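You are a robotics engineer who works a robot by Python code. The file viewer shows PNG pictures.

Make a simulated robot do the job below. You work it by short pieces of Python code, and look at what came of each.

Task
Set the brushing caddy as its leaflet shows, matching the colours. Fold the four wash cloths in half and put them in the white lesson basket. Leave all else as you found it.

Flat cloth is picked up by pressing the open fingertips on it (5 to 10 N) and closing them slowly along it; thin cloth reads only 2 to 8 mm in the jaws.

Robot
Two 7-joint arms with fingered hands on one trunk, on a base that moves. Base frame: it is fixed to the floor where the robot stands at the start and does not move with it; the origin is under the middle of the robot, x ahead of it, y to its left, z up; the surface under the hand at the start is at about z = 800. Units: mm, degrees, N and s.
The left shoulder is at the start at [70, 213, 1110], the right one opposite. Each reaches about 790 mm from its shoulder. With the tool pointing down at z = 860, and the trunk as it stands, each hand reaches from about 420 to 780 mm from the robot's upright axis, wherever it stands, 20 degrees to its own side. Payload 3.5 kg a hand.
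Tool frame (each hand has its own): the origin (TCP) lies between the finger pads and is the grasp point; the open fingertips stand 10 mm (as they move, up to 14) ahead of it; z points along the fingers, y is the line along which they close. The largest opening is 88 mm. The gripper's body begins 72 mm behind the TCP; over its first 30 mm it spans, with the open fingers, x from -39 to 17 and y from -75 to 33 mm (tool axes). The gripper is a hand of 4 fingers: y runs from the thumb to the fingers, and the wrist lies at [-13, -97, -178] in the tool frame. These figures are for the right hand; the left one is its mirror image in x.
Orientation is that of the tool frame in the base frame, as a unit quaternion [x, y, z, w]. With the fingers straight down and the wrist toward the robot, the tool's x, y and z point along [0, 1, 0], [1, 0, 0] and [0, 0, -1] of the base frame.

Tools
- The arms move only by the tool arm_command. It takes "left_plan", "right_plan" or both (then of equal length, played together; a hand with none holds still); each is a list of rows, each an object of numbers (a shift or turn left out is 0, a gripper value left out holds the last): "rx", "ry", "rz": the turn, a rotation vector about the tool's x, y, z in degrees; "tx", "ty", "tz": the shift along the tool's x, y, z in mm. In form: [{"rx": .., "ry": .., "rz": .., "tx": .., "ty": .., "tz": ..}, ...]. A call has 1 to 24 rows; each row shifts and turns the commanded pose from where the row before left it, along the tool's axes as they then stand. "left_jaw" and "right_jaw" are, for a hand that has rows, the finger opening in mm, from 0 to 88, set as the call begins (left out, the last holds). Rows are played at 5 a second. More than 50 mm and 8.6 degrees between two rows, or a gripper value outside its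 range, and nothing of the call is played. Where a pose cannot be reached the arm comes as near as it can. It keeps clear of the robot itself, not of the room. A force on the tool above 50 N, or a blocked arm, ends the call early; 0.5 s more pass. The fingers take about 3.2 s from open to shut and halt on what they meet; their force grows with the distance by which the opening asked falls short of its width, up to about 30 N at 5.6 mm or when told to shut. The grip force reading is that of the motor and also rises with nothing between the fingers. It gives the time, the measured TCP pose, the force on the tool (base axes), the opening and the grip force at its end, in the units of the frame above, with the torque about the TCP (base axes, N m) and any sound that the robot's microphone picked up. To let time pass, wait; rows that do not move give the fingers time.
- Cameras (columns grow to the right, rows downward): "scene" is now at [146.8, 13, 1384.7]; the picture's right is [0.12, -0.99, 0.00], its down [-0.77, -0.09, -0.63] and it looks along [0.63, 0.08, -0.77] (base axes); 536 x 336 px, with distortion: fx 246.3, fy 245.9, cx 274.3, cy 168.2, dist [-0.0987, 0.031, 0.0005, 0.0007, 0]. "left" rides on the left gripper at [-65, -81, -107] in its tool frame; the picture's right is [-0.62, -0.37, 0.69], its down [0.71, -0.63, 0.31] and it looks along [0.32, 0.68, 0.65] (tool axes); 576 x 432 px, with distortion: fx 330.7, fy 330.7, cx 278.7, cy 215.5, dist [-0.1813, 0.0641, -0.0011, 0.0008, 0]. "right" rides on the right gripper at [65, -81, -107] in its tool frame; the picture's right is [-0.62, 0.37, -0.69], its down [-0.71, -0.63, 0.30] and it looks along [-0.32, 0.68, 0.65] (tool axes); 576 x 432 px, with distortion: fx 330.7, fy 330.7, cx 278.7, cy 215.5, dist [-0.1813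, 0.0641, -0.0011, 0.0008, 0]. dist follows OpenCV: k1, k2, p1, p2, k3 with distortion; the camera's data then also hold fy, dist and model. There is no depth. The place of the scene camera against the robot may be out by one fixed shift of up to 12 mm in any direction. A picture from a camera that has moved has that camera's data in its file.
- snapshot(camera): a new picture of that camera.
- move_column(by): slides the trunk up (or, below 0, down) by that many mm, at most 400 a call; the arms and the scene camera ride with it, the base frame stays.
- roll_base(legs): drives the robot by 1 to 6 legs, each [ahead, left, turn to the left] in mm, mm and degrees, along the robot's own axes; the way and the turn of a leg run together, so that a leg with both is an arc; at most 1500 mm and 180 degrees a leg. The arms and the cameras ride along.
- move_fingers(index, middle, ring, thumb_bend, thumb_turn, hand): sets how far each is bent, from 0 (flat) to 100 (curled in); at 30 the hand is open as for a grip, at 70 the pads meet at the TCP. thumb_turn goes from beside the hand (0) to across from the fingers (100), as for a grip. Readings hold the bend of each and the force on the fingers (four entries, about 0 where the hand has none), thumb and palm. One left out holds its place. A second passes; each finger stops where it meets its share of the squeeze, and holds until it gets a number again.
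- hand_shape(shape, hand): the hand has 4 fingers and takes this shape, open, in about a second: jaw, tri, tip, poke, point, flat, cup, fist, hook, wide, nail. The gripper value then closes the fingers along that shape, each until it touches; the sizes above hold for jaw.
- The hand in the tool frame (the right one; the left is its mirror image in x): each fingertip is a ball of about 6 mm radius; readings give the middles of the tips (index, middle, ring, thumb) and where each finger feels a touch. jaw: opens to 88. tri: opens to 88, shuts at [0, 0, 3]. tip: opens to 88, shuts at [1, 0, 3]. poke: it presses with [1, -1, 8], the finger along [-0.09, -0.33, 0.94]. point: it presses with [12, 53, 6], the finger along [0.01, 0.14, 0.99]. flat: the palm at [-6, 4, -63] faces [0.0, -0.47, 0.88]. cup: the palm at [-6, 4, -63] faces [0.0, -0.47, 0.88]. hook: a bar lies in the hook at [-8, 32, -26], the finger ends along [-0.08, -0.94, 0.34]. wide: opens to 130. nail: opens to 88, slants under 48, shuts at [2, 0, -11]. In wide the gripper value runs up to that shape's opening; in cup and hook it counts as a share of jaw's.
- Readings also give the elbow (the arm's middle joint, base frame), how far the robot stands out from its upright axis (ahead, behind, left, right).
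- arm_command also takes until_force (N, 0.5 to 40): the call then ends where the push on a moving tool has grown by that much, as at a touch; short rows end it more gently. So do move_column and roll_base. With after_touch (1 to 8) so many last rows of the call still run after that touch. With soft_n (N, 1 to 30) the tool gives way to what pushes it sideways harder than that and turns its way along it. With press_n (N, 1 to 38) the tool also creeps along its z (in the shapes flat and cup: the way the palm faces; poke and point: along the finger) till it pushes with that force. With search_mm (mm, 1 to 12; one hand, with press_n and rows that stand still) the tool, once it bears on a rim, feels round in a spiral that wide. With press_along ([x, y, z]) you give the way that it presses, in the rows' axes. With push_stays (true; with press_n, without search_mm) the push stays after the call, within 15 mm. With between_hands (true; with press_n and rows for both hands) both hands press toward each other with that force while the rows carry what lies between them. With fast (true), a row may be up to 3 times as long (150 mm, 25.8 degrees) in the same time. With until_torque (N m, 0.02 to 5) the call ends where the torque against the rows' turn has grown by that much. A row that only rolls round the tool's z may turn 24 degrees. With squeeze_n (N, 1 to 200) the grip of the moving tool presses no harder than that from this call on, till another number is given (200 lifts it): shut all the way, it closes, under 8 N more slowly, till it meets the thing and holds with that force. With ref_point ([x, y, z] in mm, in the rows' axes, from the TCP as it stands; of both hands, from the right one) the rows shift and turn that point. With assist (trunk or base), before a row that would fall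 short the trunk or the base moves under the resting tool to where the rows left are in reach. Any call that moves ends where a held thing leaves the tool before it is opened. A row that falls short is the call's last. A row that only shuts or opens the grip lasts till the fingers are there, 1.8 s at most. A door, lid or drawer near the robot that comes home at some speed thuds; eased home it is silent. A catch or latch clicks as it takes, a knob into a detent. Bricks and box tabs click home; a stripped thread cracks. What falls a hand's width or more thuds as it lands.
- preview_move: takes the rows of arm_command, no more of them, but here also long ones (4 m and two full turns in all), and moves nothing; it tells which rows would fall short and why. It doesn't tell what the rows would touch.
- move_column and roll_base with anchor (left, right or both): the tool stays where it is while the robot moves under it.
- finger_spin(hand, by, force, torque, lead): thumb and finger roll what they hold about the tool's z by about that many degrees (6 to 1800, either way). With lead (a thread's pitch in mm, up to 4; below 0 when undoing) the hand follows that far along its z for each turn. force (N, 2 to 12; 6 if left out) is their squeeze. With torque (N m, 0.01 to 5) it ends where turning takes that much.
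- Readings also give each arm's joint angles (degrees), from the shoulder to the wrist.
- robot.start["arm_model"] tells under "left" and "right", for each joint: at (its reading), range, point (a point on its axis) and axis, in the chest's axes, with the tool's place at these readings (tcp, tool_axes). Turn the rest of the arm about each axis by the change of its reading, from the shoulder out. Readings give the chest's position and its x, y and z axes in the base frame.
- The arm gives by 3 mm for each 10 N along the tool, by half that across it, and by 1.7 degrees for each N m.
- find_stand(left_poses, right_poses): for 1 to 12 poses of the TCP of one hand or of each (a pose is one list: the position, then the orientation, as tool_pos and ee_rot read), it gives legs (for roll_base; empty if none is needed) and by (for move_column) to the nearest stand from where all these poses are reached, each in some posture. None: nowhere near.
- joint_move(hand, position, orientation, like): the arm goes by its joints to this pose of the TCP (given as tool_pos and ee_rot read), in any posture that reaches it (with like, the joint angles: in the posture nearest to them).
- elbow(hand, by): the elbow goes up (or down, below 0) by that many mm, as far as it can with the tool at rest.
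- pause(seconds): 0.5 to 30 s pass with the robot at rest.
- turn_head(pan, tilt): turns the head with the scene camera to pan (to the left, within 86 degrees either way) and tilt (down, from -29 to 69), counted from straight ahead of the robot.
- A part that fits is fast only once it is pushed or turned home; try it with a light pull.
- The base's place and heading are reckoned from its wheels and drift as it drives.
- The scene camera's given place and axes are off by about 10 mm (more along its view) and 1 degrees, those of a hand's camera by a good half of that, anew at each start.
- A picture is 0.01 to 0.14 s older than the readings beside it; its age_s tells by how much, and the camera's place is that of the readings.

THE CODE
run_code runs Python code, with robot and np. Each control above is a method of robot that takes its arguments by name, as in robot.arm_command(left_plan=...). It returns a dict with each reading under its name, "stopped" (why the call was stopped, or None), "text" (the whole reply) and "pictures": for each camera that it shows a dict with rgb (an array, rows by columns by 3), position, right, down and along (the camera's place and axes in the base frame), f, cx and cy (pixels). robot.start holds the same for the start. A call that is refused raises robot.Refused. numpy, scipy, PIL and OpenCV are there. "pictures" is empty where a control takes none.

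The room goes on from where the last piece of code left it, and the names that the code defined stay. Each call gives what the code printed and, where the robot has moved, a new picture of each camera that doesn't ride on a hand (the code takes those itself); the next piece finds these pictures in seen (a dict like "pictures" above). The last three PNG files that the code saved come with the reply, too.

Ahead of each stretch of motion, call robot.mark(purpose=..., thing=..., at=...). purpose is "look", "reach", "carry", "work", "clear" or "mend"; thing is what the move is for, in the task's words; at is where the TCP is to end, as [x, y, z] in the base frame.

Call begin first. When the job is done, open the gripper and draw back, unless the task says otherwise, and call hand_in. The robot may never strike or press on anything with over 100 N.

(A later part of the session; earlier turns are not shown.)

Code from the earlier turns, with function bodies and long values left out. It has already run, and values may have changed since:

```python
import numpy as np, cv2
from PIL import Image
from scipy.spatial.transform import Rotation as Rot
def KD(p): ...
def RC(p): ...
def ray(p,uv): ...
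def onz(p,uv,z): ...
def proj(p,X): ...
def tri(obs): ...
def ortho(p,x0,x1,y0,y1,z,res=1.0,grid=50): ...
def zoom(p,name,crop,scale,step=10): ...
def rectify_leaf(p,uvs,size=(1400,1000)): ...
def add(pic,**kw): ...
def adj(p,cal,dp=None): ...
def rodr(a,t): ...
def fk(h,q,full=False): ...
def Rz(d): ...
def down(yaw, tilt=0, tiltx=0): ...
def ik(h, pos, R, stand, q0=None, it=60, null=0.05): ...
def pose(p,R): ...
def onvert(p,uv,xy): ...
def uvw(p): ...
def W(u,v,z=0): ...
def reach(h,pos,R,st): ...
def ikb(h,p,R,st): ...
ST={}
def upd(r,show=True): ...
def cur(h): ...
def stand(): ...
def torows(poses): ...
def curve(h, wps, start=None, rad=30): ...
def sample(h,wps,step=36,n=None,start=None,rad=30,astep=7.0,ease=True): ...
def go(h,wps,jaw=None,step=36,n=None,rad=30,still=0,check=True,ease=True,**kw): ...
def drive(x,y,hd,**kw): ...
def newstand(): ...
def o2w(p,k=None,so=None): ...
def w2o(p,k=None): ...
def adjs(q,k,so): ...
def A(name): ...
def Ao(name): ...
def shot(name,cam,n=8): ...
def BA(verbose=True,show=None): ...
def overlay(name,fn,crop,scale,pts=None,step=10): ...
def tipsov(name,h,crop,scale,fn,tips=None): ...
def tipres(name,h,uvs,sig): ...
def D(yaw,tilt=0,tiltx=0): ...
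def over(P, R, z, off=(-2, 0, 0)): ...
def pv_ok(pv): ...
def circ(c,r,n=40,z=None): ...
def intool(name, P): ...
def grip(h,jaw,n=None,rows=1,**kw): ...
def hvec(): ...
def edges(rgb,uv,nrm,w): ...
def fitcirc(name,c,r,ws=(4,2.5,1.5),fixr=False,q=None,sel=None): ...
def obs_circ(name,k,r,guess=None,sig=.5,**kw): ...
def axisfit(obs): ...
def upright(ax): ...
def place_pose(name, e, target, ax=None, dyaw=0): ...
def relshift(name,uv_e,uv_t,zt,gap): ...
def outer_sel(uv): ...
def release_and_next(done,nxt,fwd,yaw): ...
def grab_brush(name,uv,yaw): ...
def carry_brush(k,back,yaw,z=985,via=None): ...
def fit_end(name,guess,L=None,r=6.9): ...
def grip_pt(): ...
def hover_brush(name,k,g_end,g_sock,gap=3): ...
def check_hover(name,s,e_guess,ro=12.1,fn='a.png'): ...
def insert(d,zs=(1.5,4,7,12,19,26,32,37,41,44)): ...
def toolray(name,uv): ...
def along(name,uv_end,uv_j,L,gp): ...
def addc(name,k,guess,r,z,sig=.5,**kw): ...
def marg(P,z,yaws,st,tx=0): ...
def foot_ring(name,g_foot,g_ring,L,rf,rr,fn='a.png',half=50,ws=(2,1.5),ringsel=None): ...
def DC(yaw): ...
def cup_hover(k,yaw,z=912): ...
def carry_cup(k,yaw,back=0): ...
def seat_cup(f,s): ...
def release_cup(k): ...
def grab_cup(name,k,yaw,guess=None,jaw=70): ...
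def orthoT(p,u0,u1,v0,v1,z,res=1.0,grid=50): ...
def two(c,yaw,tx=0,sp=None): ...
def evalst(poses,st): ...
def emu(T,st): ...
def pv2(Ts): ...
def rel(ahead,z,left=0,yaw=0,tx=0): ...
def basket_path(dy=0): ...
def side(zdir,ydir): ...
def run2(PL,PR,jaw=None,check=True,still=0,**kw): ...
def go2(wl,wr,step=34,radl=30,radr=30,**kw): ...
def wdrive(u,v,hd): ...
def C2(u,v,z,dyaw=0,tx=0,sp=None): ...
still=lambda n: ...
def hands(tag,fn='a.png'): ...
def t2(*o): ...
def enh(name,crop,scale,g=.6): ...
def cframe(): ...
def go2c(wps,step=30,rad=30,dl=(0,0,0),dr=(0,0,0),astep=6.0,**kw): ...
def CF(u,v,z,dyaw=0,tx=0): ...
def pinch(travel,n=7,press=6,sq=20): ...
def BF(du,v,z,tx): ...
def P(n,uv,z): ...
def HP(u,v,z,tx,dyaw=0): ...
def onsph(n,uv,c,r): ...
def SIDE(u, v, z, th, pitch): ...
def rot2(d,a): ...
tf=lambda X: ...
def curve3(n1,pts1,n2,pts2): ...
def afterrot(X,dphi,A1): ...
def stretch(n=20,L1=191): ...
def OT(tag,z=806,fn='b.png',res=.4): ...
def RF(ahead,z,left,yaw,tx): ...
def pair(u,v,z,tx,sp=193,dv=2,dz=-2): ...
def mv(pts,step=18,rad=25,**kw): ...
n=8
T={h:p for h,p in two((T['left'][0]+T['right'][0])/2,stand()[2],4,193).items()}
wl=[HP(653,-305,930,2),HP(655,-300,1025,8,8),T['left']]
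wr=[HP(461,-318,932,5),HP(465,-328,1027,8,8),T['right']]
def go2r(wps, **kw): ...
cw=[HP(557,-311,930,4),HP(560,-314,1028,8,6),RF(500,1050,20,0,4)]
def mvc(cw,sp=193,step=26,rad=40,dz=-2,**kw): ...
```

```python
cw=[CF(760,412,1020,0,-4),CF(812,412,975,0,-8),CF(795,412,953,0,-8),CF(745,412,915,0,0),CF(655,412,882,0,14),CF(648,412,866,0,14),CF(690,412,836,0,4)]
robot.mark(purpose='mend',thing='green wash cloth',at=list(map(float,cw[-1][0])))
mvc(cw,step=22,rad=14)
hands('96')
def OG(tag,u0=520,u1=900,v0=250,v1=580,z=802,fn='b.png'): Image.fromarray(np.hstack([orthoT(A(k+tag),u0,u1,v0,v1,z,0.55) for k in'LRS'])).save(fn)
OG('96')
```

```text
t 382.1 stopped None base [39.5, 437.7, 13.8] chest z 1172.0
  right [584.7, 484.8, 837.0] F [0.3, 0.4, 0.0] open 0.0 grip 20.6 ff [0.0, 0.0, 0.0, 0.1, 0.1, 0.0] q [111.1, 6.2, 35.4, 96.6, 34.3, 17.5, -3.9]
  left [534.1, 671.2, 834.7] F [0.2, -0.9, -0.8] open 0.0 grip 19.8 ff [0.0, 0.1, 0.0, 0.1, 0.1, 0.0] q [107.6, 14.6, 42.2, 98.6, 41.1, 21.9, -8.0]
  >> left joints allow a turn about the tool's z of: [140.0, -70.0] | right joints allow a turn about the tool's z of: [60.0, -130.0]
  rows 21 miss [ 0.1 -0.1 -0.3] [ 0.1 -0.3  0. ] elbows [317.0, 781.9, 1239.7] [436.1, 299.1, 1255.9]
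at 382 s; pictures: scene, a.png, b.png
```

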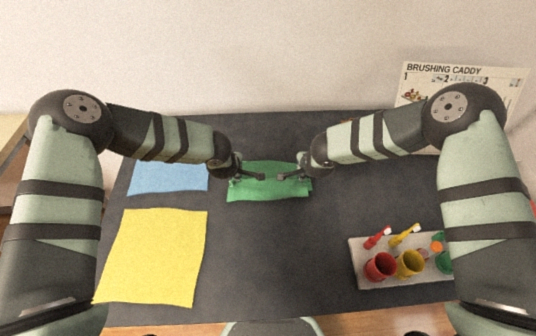

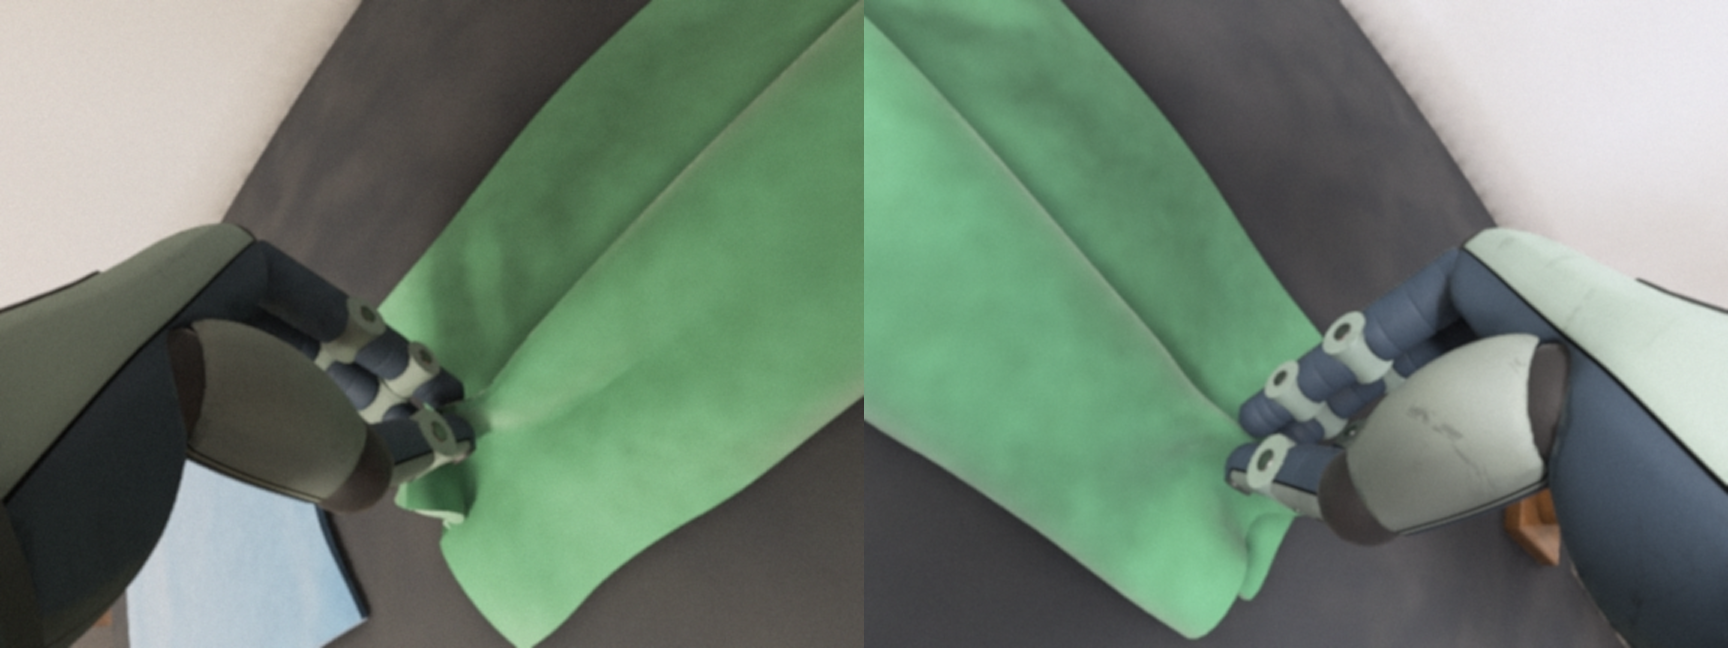

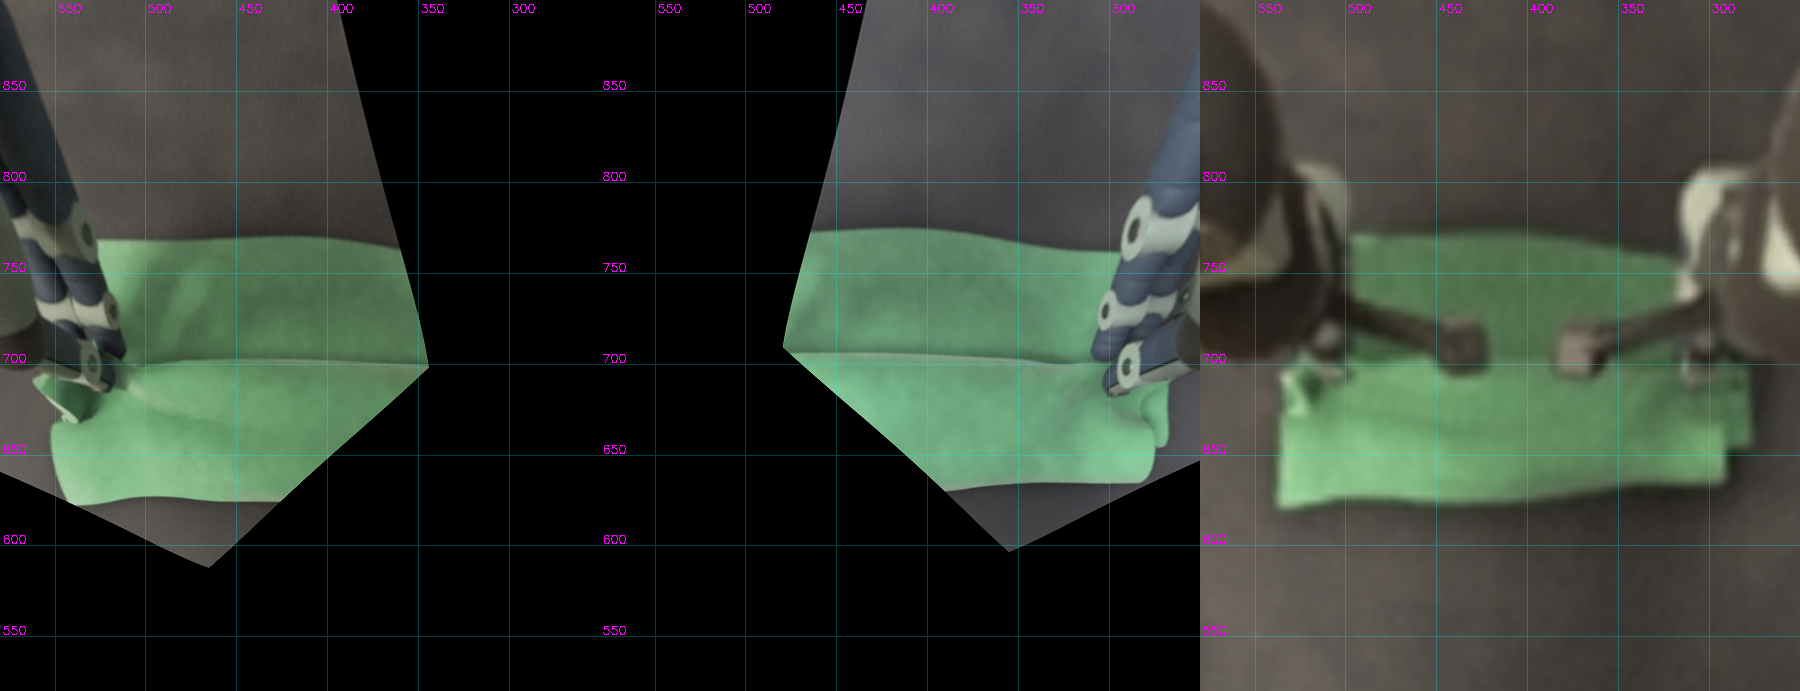

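```python
r=upd(robot.arm_command(left_plan=[{'tz':3,'ty':2}]*2+still(2),right_plan=[{'tz':3,'ty':2}]*2+still(2),left_jaw=36,right_jaw=36))
wl=[CF(690,505,860,0,-2),CF(662,500,855,0,-15),CF(660,500,836,0,-15)];wr=[CF(690,319,862,0,-2),CF(668,324,857,0,-15),CF(666,324,838,0,-15)]
robot.mark(purpose='mend',thing='green wash cloth',at=list(map(float,wr[-1][0])))
go2(wl,wr,step=14,radl=14,radr=14)
hands('97');OG('97')
```

```text
t 383.8 stopped None base [39.5, 437.7, 13.8] chest z 1172.0
  right [588.6, 485.5, 830.5] F [0.2, 0.2, 0.0] open 36.1 grip 0.1 ff [0.0, 0.0, 0.0, 0.1, 0.0, 0.0] q [109.9, 5.9, 35.0, 95.0, 33.7, 17.4, -4.6]
  left [537.6, 672.6, 828.9] F [0.2, -0.7, -0.7] open 35.0 grip 0.1 ff [0.1, 0.1, 0.0, 0.0, 0.1, 0.0] q [106.6, 14.2, 41.8, 97.1, 40.2, 21.9, -8.7]
  >> left joints allow a turn about the tool's z of: [140.0, -70.0] | right joints allow a turn about the tool's z of: [60.0, -130.0]
t 385.6 stopped None base [39.5, 437.7, 13.8] chest z 1172.3
  right [558.9, 486.8, 837.3] F [0.5, -0.4, 0.1] open 36.1 grip 0.1 ff [0.0, 0.0, 0.0, 0.0, 0.1, 0.1] q [107.8, 2.2, 35.1, 109.8, 43.4, 49.9, 11.9]
  left [506.5, 655.2, 836.1] F [0.0, -0.6, -0.8] open 35.0 grip 0.1 ff [0.1, 0.0, 0.0, 0.0, 0.0, 0.0] q [104.5, 10.2, 39.9, 113.2, 49.1, 55.0, 10.7]
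  >> left joints allow a turn about the tool's z of: [190.0, -30.0] | right joints allow a turn about the tool's z of: [40.0, -210.0]
  rows 7 miss [-0.8 -0.1  0.1] [-0.3 -0.2 -0.7] elbows [329.2, 762.1, 1224.0] [435.1, 321.0, 1240.1]
at 386 s; pictures: scene, a.png, b.png
```

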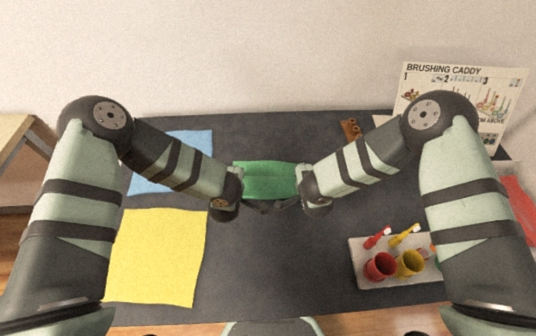

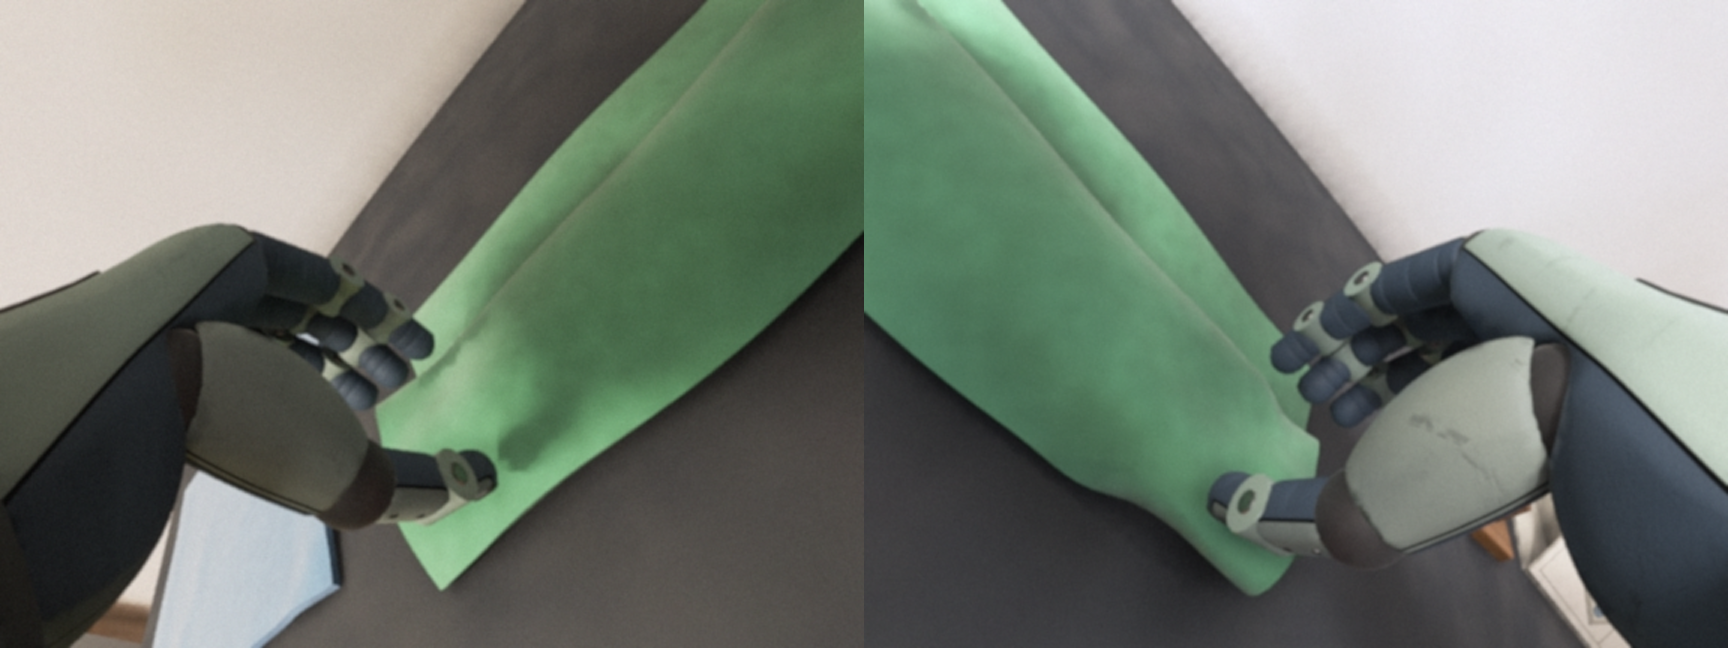

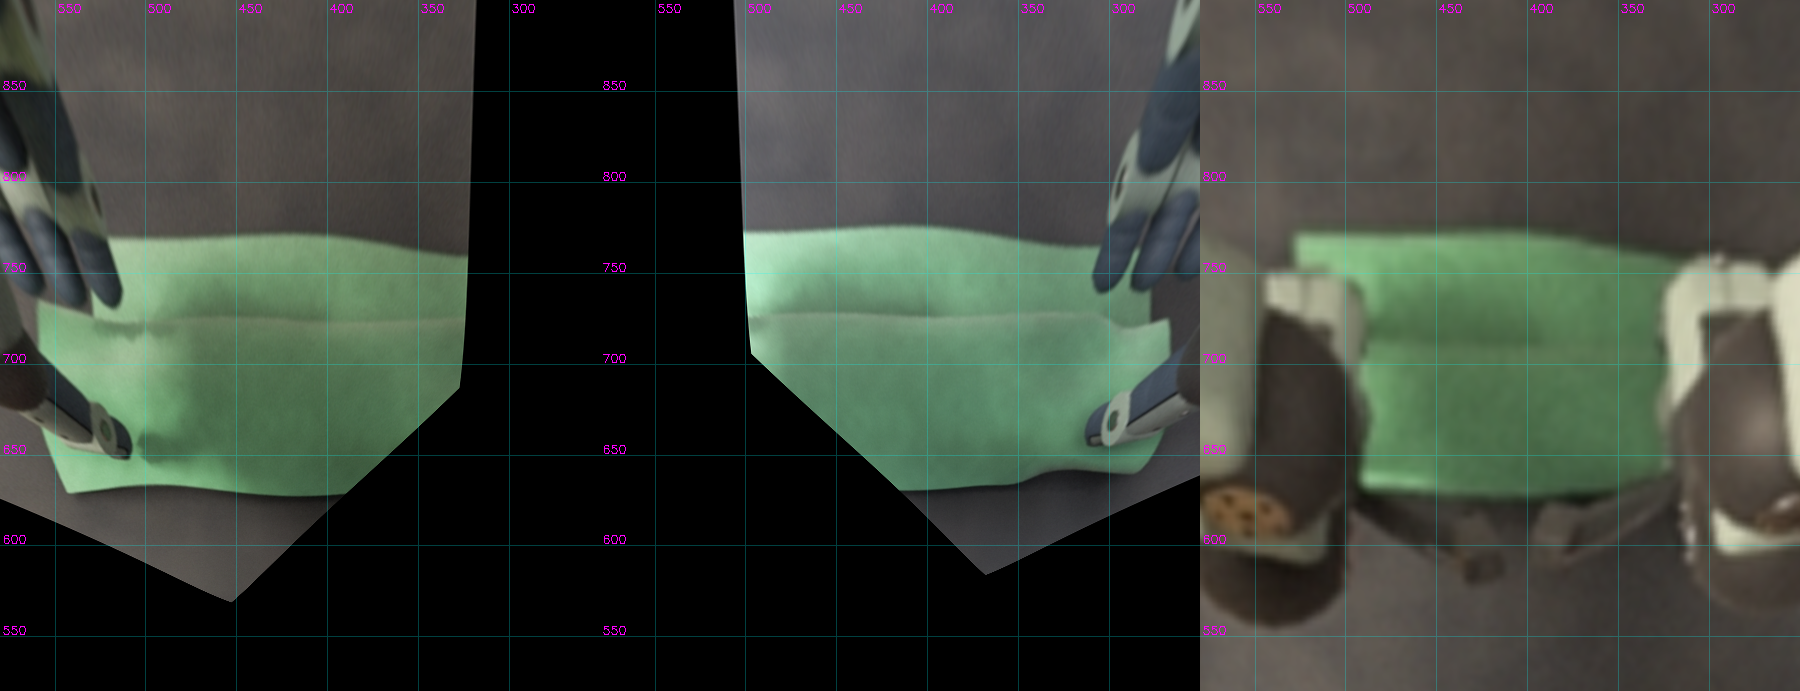

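```python
wl=[CF(664,482,819,0,-15)];wr=[CF(665,352,838,0,-15),CF(664,358,822,0,-15)]
go2(wl,wr,step=12,radr=10)
r=upd(robot.arm_command(left_plan=still(4),right_plan=still(4),press_n=4))
c,s=np.cos(np.radians(15)),np.sin(np.radians(15))
ds=[4,8,11,13,14,14,14,14,13,11,7,3]
rows=[{'ty':-d*c,'tz':-d*s} for d in ds]
p0=cur('right');print(uvw(o2w(p0[0]+p0[1]@np.array([0,-126*c,-126*s]))).round(1),uvw(o2w(p0[0])).round(1))
robot.mark(purpose='mend',thing='green wash cloth',at=list(map(float,CF(538,358,818,0,-15)[0])))
pv=robot.preview_move(left_plan=rows,right_plan=rows);print(pv['text'].split('\n')[0])
```

```text
t 387.1 stopped None base [39.5, 437.7, 13.9] chest z 1172.3
  right [550.1, 507.4, 827.9] F [5.8, -15.8, 5.6] open 36.1 grip 0.2 ff [0.0, 0.0, 0.1, 0.1, 0.1, 0.0] q [106.3, 0.0, 34.9, 108.2, 39.7, 50.4, 9.1]
  left [510.8, 648.6, 818.7] F [-5.4, 15.8, -5.5] open 35.0 grip 0.0 ff [0.0, 0.0, 0.0, 0.0, 0.0, 0.0] q [102.4, 8.1, 36.6, 110.6, 42.2, 57.4, 5.2]
  >> left joints allow a turn about the tool's z of: [190.0, -10.0] | right joints allow a turn about the tool's z of: [10.0, -230.0]
  rows 5 miss [-5.1  9.7 -0.3] [  1.7 -11.9   5.9] elbows [333.8, 753.8, 1213.2] [433.9, 332.0, 1233.0]
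t 388.4 stopped None base [39.4, 437.7, 13.9] chest z 1172.5
  right [545.8, 521.4, 826.7] F [0.9, 0.3, 5.0] open 36.1 grip 0.0 ff [0.1, 0.1, 0.0, 0.0, 0.1, 0.1] q [104.3, -2.3, 38.4, 104.9, 47.0, 47.9, 15.0]
  left [516.2, 642.4, 815.4] F [-6.7, 4.0, 8.2] open 37.5 grip 0.1 ff [0.0, 0.0, 0.0, 0.0, 0.1, 0.0] q [100.0, 5.8, 40.1, 106.6, 50.2, 54.7, 10.5]
  >> left joints allow a turn about the tool's z of: [220.0, -10.0] | right joints allow a turn about the tool's z of: [0.0, -240.0]
[536.1 360.5 828.7] [662.1 360.7 826.7]
every row is in reach
at 388 s; pictures: scene
```

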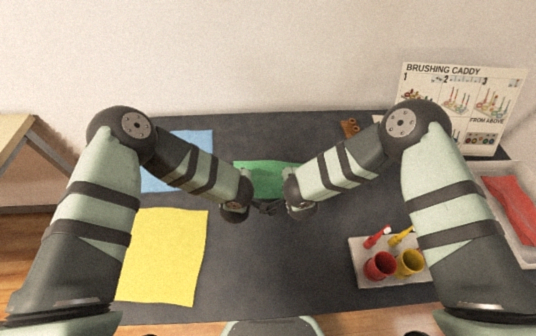

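```python
print([uvw(o2w(cur(h)[0])).round(1) for h in('left','right')])
hands('98')
Image.fromarray(enh('S98',(215,160,325,235),12,g=.5)).save('c.png')
Image.fromarray(enh('S97',(205,160,335,235),10,g=.5)).save('d.png')
```

```text
[array([665.2, 485.3, 815.4]), array([662.1, 360.7, 826.7])]
at 388 s; pictures: a.png, c.png, d.png
```

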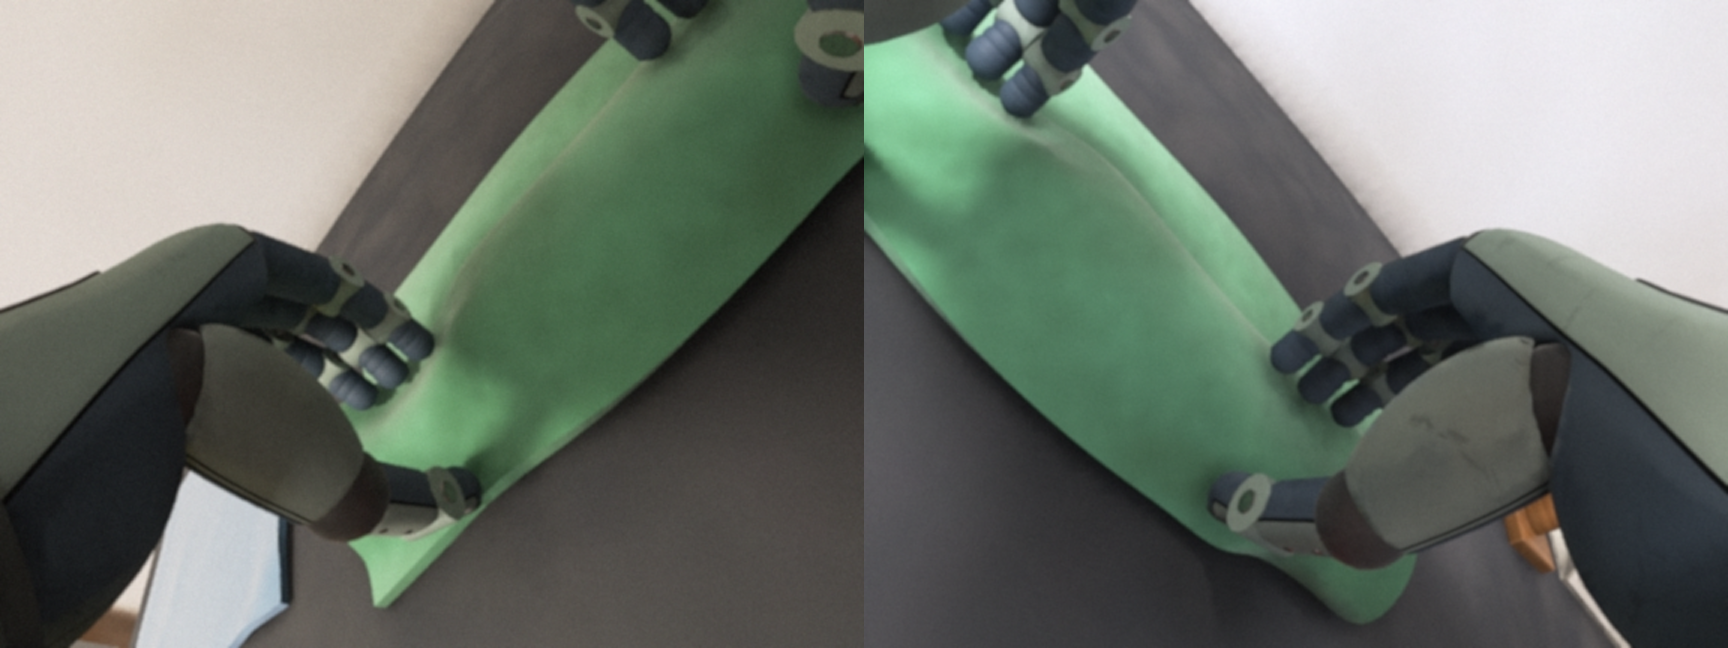

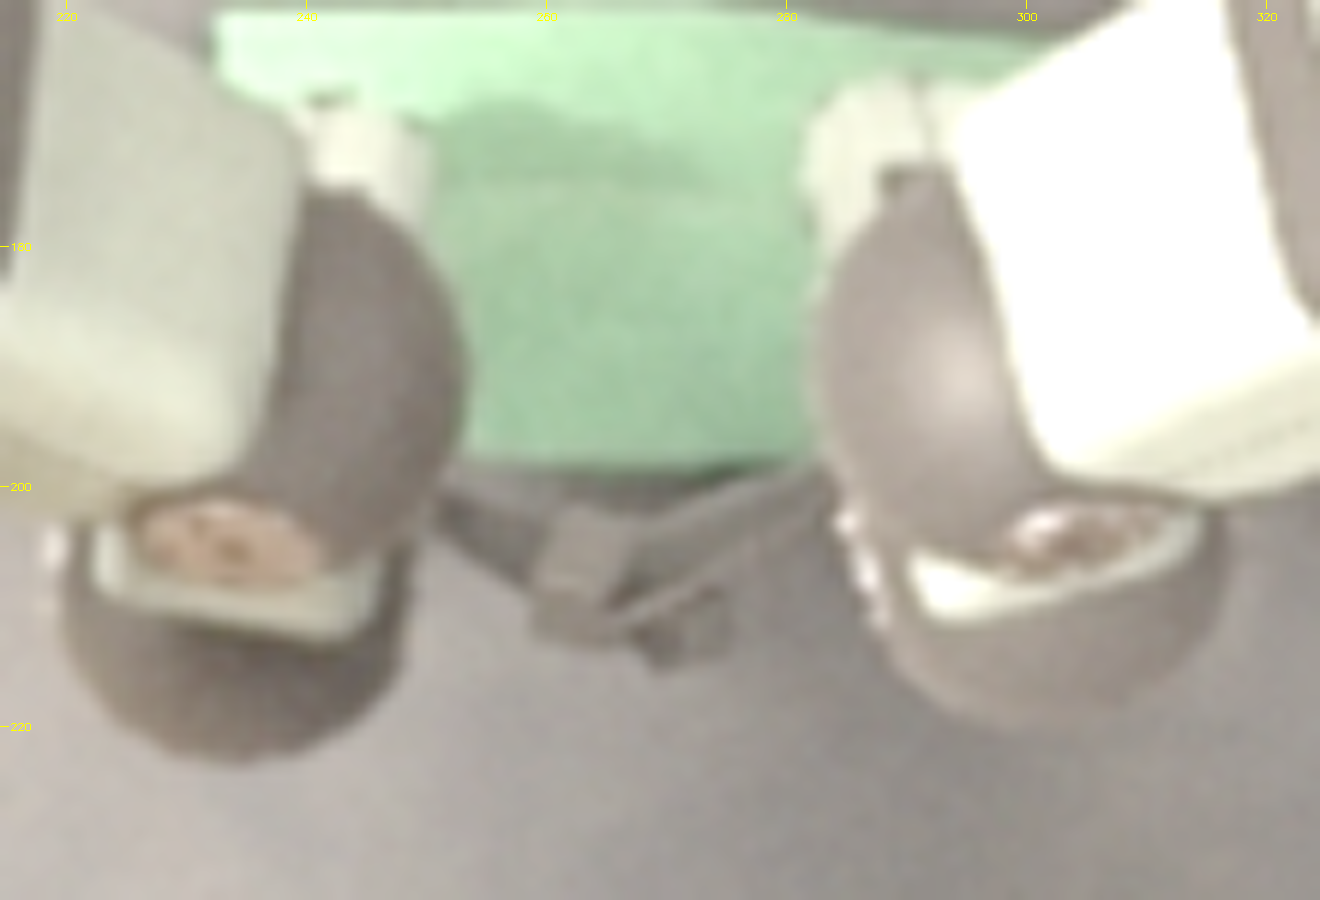

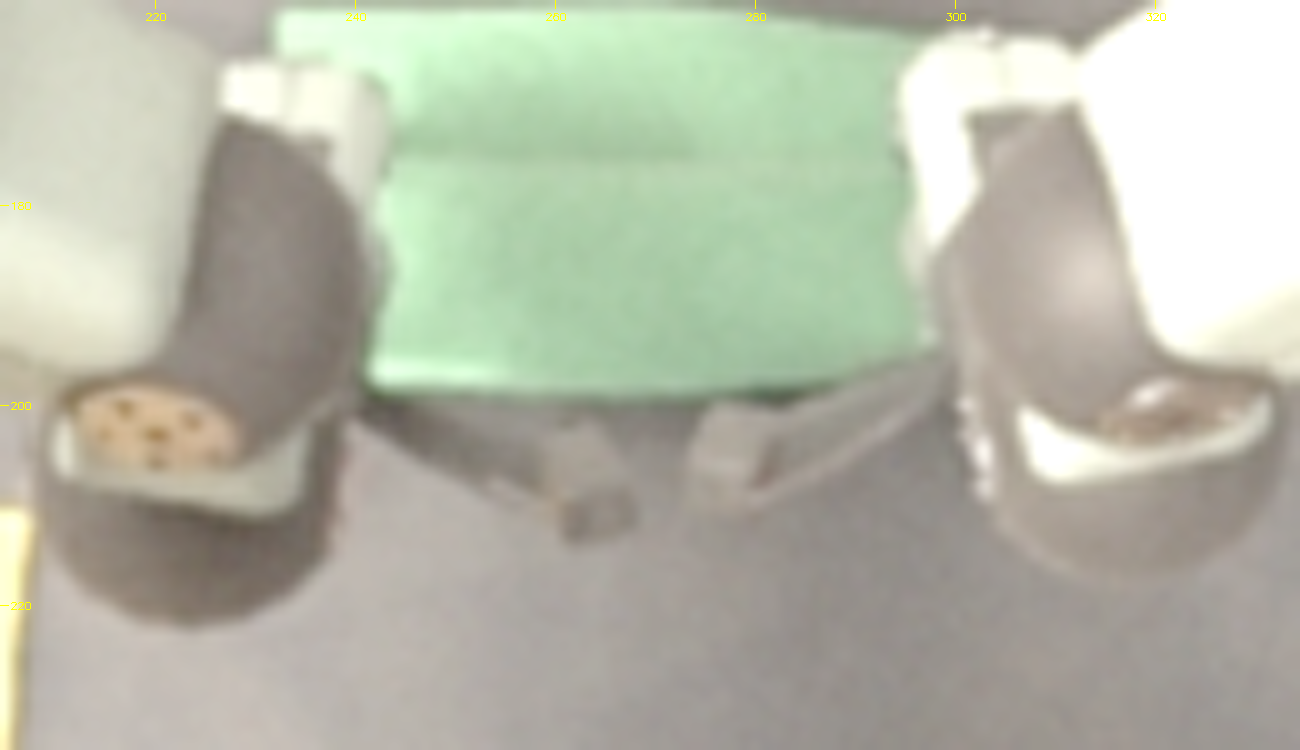

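```python
robot.mark(purpose='mend',thing='green wash cloth',at=list(map(float,CF(665,345,822,0,-15)[0])))
go('right',[CF(663,360,856,0,-15)],step=10,until_force=12)
wl=[CF(665,490,832,0,-15),CF(662,524,832,0,-15),CF(662,525,819,0,-15)];wr=[CF(664,348,858,0,-15),CF(665,344,852,0,-15),CF(665,344,823,0,-15)]
n=8
PL=sample('left',wl,12,n,rad=8);PR=sample('right',wr,12,n,rad=8)
PR=[PR[0]]*1+PR[0:1]*0+PR[1:]
print([(round(uvw(o2w(a[0]))[1]-uvw(o2w(b[0]))[1]),round(b[0][2]-a[0][2])) for a,b in zip(PL,PR)])
```

```text
t 391.0 stopped None base [39.6, 437.6, 13.8] chest z 1172.5
  right [548.2, 518.7, 853.1] F [0.7, -0.1, -0.1] open 36.1 grip 0.0 ff [0.1, 0.1, 0.1, 0.1, 0.0, 0.0] q [107.6, -3.0, 41.2, 107.8, 54.7, 47.4, 19.7]
  >> right joints allow a turn about the tool's z of: [0.0, -220.0]
  rows 5 miss [ 1.3 -2.2 -2.9] 1.35
[(122, 38), (128, 35), (140, 29), (151, 19), (161, 12), (170, 6), (179, 1), (181, 3), (181, 4)]
at 391 s; pictures: scene
```

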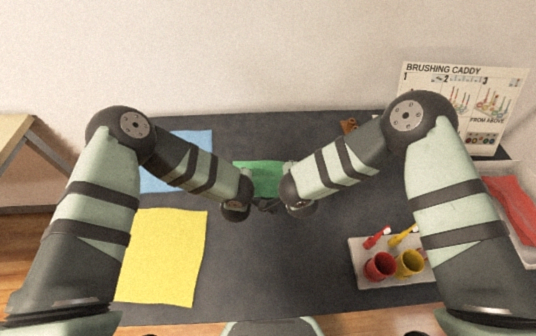

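```python
wl=[CF(665,488,830,0,-15),CF(662,525,832,0,-15)];wr=[CF(664,358,868,0,-15),CF(665,343,866,0,-15)]
n=5;run2(sample('left',wl,12,n,rad=8),sample('right',wr,12,n,rad=8))
go2([CF(662,525,819,0,-15)],[CF(665,343,823,0,-15)],step=14)
r=upd(robot.arm_command(left_plan=still(4),right_plan=still(4),press_n=4))
print([uvw(o2w(cur(h)[0])).round(1) for h in('left','right')])
hands('99')
```

```text
t 392.5 stopped None base [39.5, 437.7, 13.8] chest z 1172.4
  right [553.2, 505.9, 866.1] F [0.4, -0.3, 0.0] open 36.1 grip 0.0 ff [0.1, 0.0, 0.0, 0.1, 0.0, 0.1] q [110.7, 0.5, 40.4, 111.1, 51.4, 46.9, 17.2]
  left [501.2, 682.4, 828.7] F [0.0, -0.6, -0.8] open 22.9 grip 3.5 ff [0.0, 0.1, 0.0, 0.0, 0.0, 0.1] q [106.0, 12.5, 33.6, 114.3, 39.7, 56.4, 5.0]
  >> left joints allow a turn about the tool's z of: [0.0, -40.0] | right joints allow a turn about the tool's z of: [60.0, -190.0]
  rows 5 miss [-1.5  2.5 -3.3] [-0.1  0.9  0.1] elbows [322.1, 775.1, 1230.0] [427.9, 330.2, 1255.9]
t 394.0 stopped None base [39.5, 437.7, 13.8] chest z 1172.4
  right [553.3, 504.6, 823.0] F [0.6, -0.5, -0.1] open 36.1 grip 0.0 ff [0.1, 0.0, 0.0, 0.0, 0.0, 0.0] q [104.5, -0.9, 36.3, 106.2, 45.5, 50.1, 13.7]
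  left [503.5, 678.8, 819.3] F [0.1, -0.7, 1.5] open 16.8 grip 0.1 ff [0.0, 0.0, 0.1, 0.0, 0.1, 0.0] q [104.6, 11.6, 33.4, 112.5, 38.8, 55.8, 4.5]
  >> left joints allow a turn about the tool's z of: [190.0, -40.0] | right joints allow a turn about the tool's z of: [50.0, -230.0]
  rows 5 miss [ 0.8 -1.1  0.3] [ 0.  -0.4  0. ] elbows [325.0, 771.0, 1223.1] [434.1, 337.0, 1224.0]
t 395.3 stopped None base [39.5, 437.7, 13.8] chest z 1172.4
  right [554.0, 505.3, 818.4] F [0.5, -0.3, 1.1] open 36.2 grip 0.1 ff [0.0, 0.0, 0.0, 0.0, 0.1, 0.1] q [103.7, -1.2, 35.9, 105.4, 44.7, 50.3, 13.3]
  left [503.4, 679.2, 817.0] F [0.5, -0.7, 1.3] open 12.1 grip 0.0 ff [0.0, 0.0, 0.0, 0.0, 0.0, 0.1] q [104.4, 11.5, 33.0, 112.2, 38.1, 55.9, 4.1]
  >> left joints allow a turn about the tool's z of: [190.0, -40.0] | right joints allow a turn about the tool's z of: [50.0, -240.0]
[array([662.5, 524.1, 817. ]), array([665.8, 343.1, 818.4])]
at 395 s; pictures: scene, a.png
```

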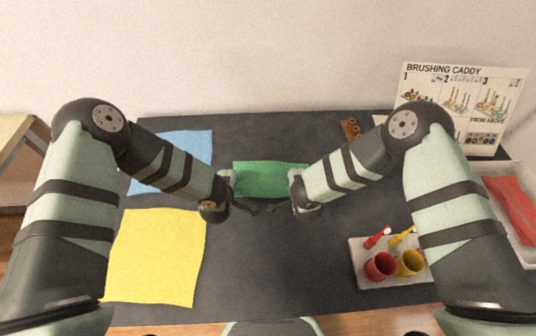

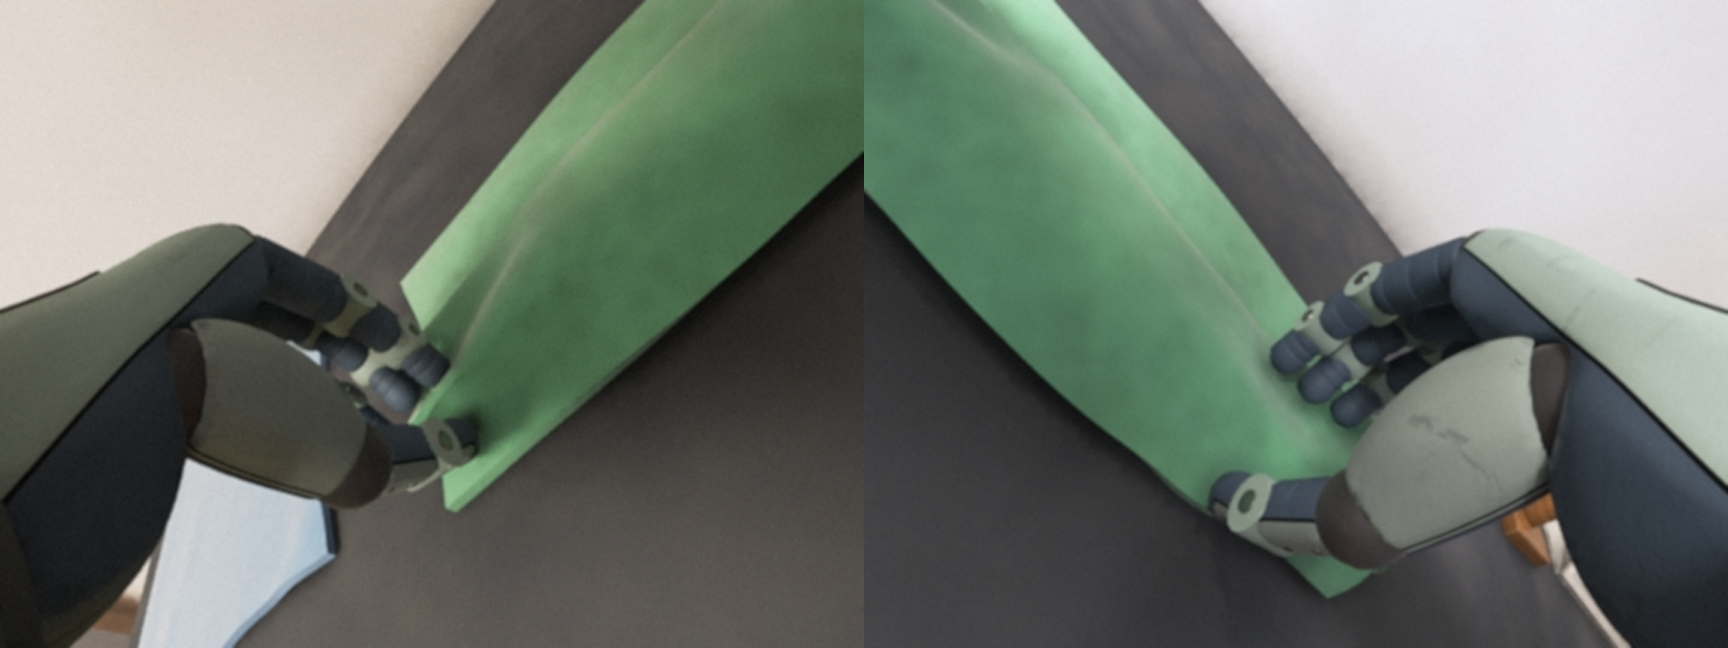

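```python
robot.mark(purpose='mend',thing='green wash cloth',at=list(map(float,CF(540,343,818,0,-15)[0])))
r=upd(robot.arm_command(left_plan=still(3)+rows,right_plan=still(3)+rows,press_n=4,left_jaw=34,right_jaw=36))
print([uvw(o2w(cur(h)[0])).round(1) for h in('left','right')])
hands('100');OG('100',480,860)
```

```text
t 399.4 stopped stopped in row 15 (right hand): the arm was blocked (forearm on the other arm); the commanded pose is now the measured one base [39.3, 437.6, 13.8] chest z 1172.3
  right [455.2, 470.7, 812.9] F [0.1, -0.3, 0.7] open 23.3 grip 19.1 ff [0.1, 0.0, 0.1, 0.1, 0.0, 0.1] q [98.1, -19.6, 32.7, 121.1, 84.3, 54.9, 69.6]
  left [398.8, 654.9, 816.5] F [8.4, -0.3, 17.1] open 48.3 grip 0.0 ff [0.0, 0.0, 0.0, 0.0, 17.7, 0.1] q [98.6, -22.0, 21.0, 129.1, 84.8, 58.7, 84.6]
  >> left hand out of reach, approached as far as the arm can: row 14 (row 14: joint 2, 5 at its end (1 is at the shoulder); short by 4.0 mm and 0.0 degrees) | left joints allow a turn about the tool's z of: [10.0, 0.0] | right joints allow a turn about the tool's z of: [0.0, -10.0] | the left forearm leant on something, up to 70 N | hardest press of base, trunk or arm so far: 72 N | stops so far: 1 | stopped in row 15 (right hand): the arm was blocked (forearm on the other arm); the commanded pose is now the measured one
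[array([555.2, 528.1, 816.5]), array([561.4, 335.5, 812.9])]
at 400 s; hardest press of base, trunk or arm so far: 72 N; pictures: scene, a.png, b.png
```

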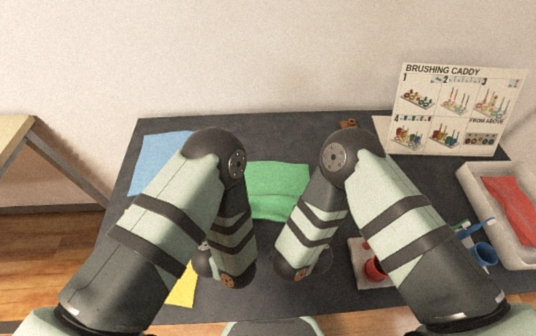

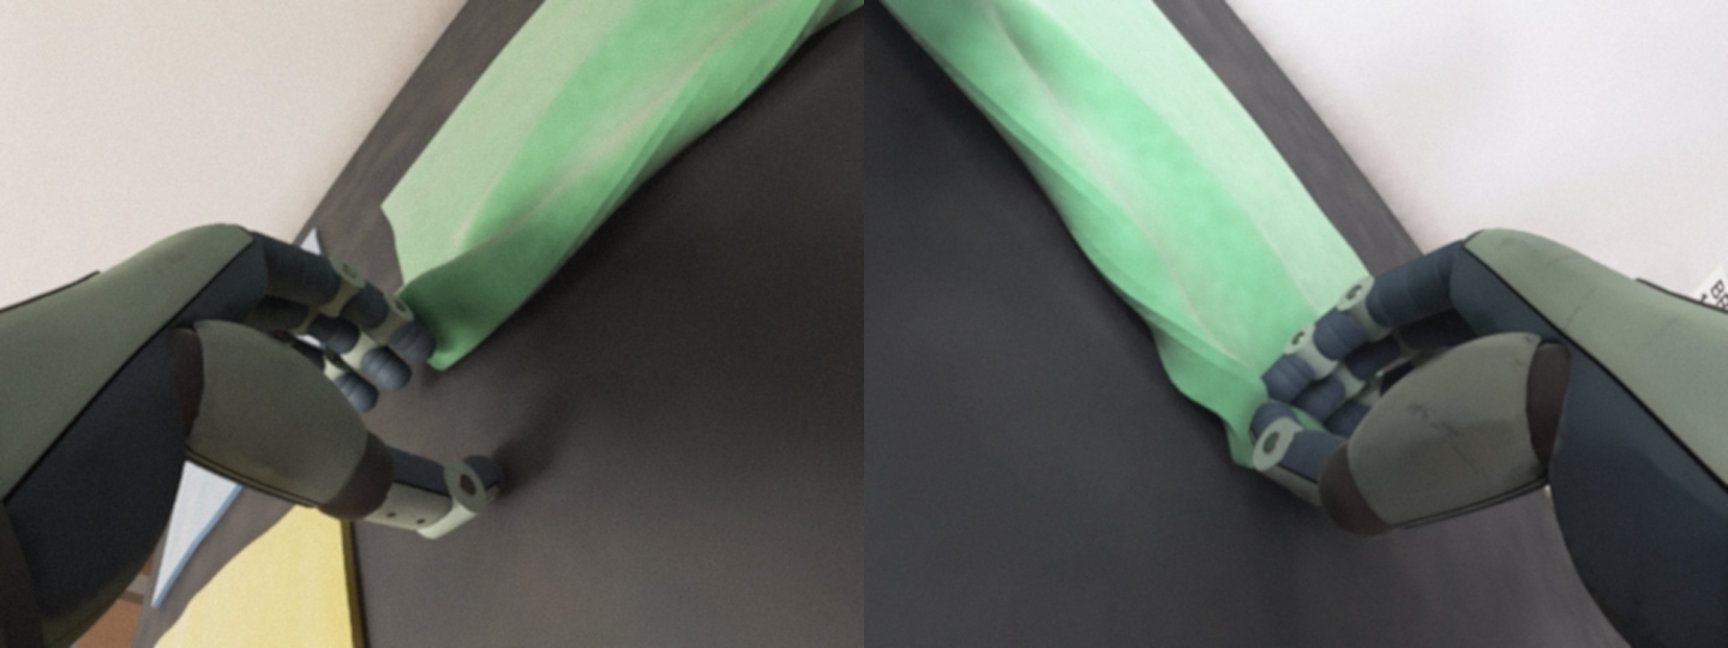

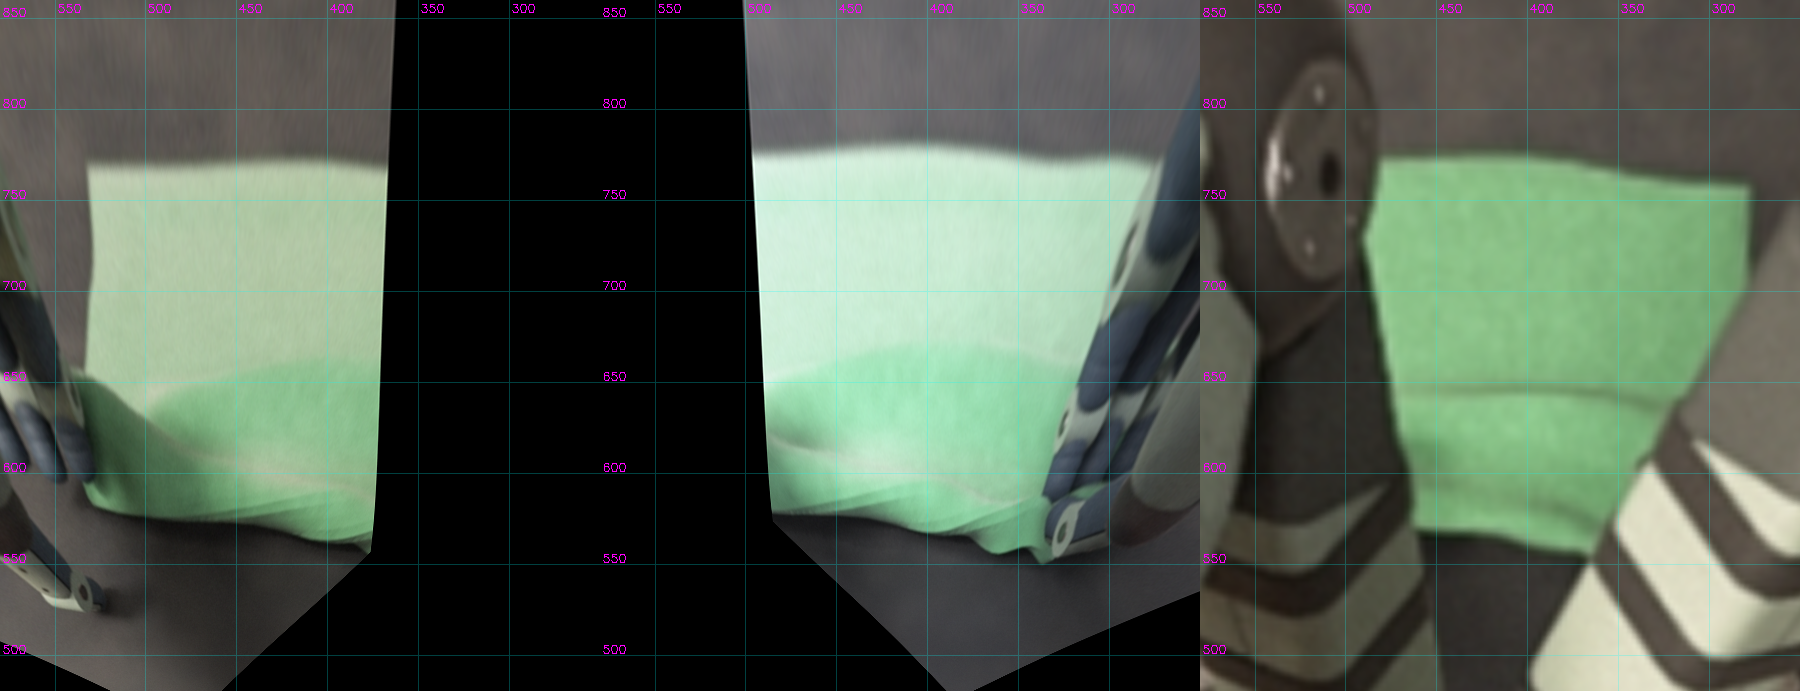

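```python
print(ST['left_elbow'],ST['right_elbow'],ST['left_fingertips'],ST['right_fingertips'])
for h in('left','right'):
    p,R=cur(h);print(h,uvw(o2w(p)).round(),np.round(Rot.from_matrix(CF(0,0,0,0,0)[1].T@R).as_rotvec(degrees=True)))
wl=[CF(558,530,845,0,-10),CF(620,520,880,0,0)];wr=[CF(562,333,843,0,-10),CF(620,315,880,0,0)]
go2(wl,wr,step=10,radl=15,radr=15,check='only')
```

```text
[346.0, 608.1, 1186.2] [394.9, 422.1, 1187.1] [[-5.3, 23.4, 4.4], [9.2, 23.1, 3.9], [23.1, 23.7, -0.5], [-1.0, -28.2, 3.2]] [[3.4, 10.9, 1.4], [-8.9, 13.8, 1.2], [-22.8, 17.1, 0.0], [2.3, -3.5, -1.8]]
left [555. 528. 816.] [-15.   0.   0.]
right [561. 336. 813.] [-16.  -0.   1.]
12 every row is in reach
left fingertips at the last pose, as now bent (base frame): [[485.0, 666.0, 869.0], [481.0, 679.0, 869.0], [478.0, 693.0, 873.0], [436.0, 658.0, 874.0]]
right fingertips at the last pose, as now bent (base frame): [[523.0, 475.0, 876.0], [527.0, 462.0, 877.0], [527.0, 447.0, 879.0], [508.0, 467.0, 879.0]]
at 401 s; hardest press of base, trunk or arm so far: 72 N; pictures: scene
```

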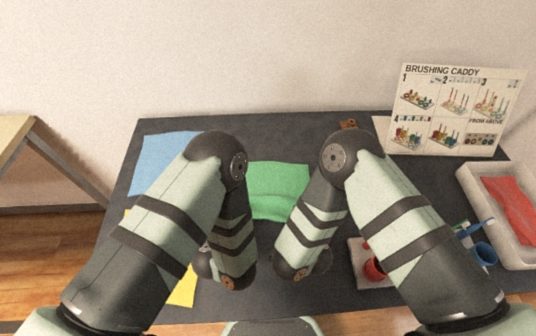

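```python
robot.mark(purpose='mend',thing='green wash cloth',at=list(map(float,CF(575,322,850,0,-4)[0])))
go2([CF(557,533,838,0,-11),CF(575,538,852,0,-4)],[CF(562,330,838,0,-11),CF(575,322,852,0,-4)],step=7,radl=10,radr=10,jaw=36)
hands('101');OG('101',480,860)
```

```text
t 403.1 stopped None base [39.5, 437.6, 13.9] chest z 1177.0
  right [470.0, 463.0, 852.4] F [0.6, -0.5, -0.4] open 36.6 grip 0.0 ff [0.0, 0.1, 0.0, 0.0, 0.0, 0.0] q [112.1, 1.7, 41.3, 125.8, 56.4, 43.5, 27.3]
  left [412.4, 670.2, 846.4] F [0.2, -0.6, -0.9] open 35.4 grip 0.1 ff [0.0, 0.0, 0.0, 0.0, 0.0, 0.1] q [117.0, 2.8, 27.1, 131.2, 42.4, 48.5, 25.7]
  >> left joints allow a turn about the tool's z of: [0.0, -40.0] | right joints allow a turn about the tool's z of: [50.0, -10.0] | the left forearm leant on something, up to 17 N | hardest press of base, trunk or arm so far: 72 N | stops so far: 1
  rows 8 miss [-3.   0.5 -5.6] [-1.9  1.8  0.4] elbows [322.1, 727.0, 1288.0] [428.1, 324.0, 1268.0]
at 403 s; hardest press of base, trunk or arm so far: 72 N; pictures: scene, a.png, b.png
```

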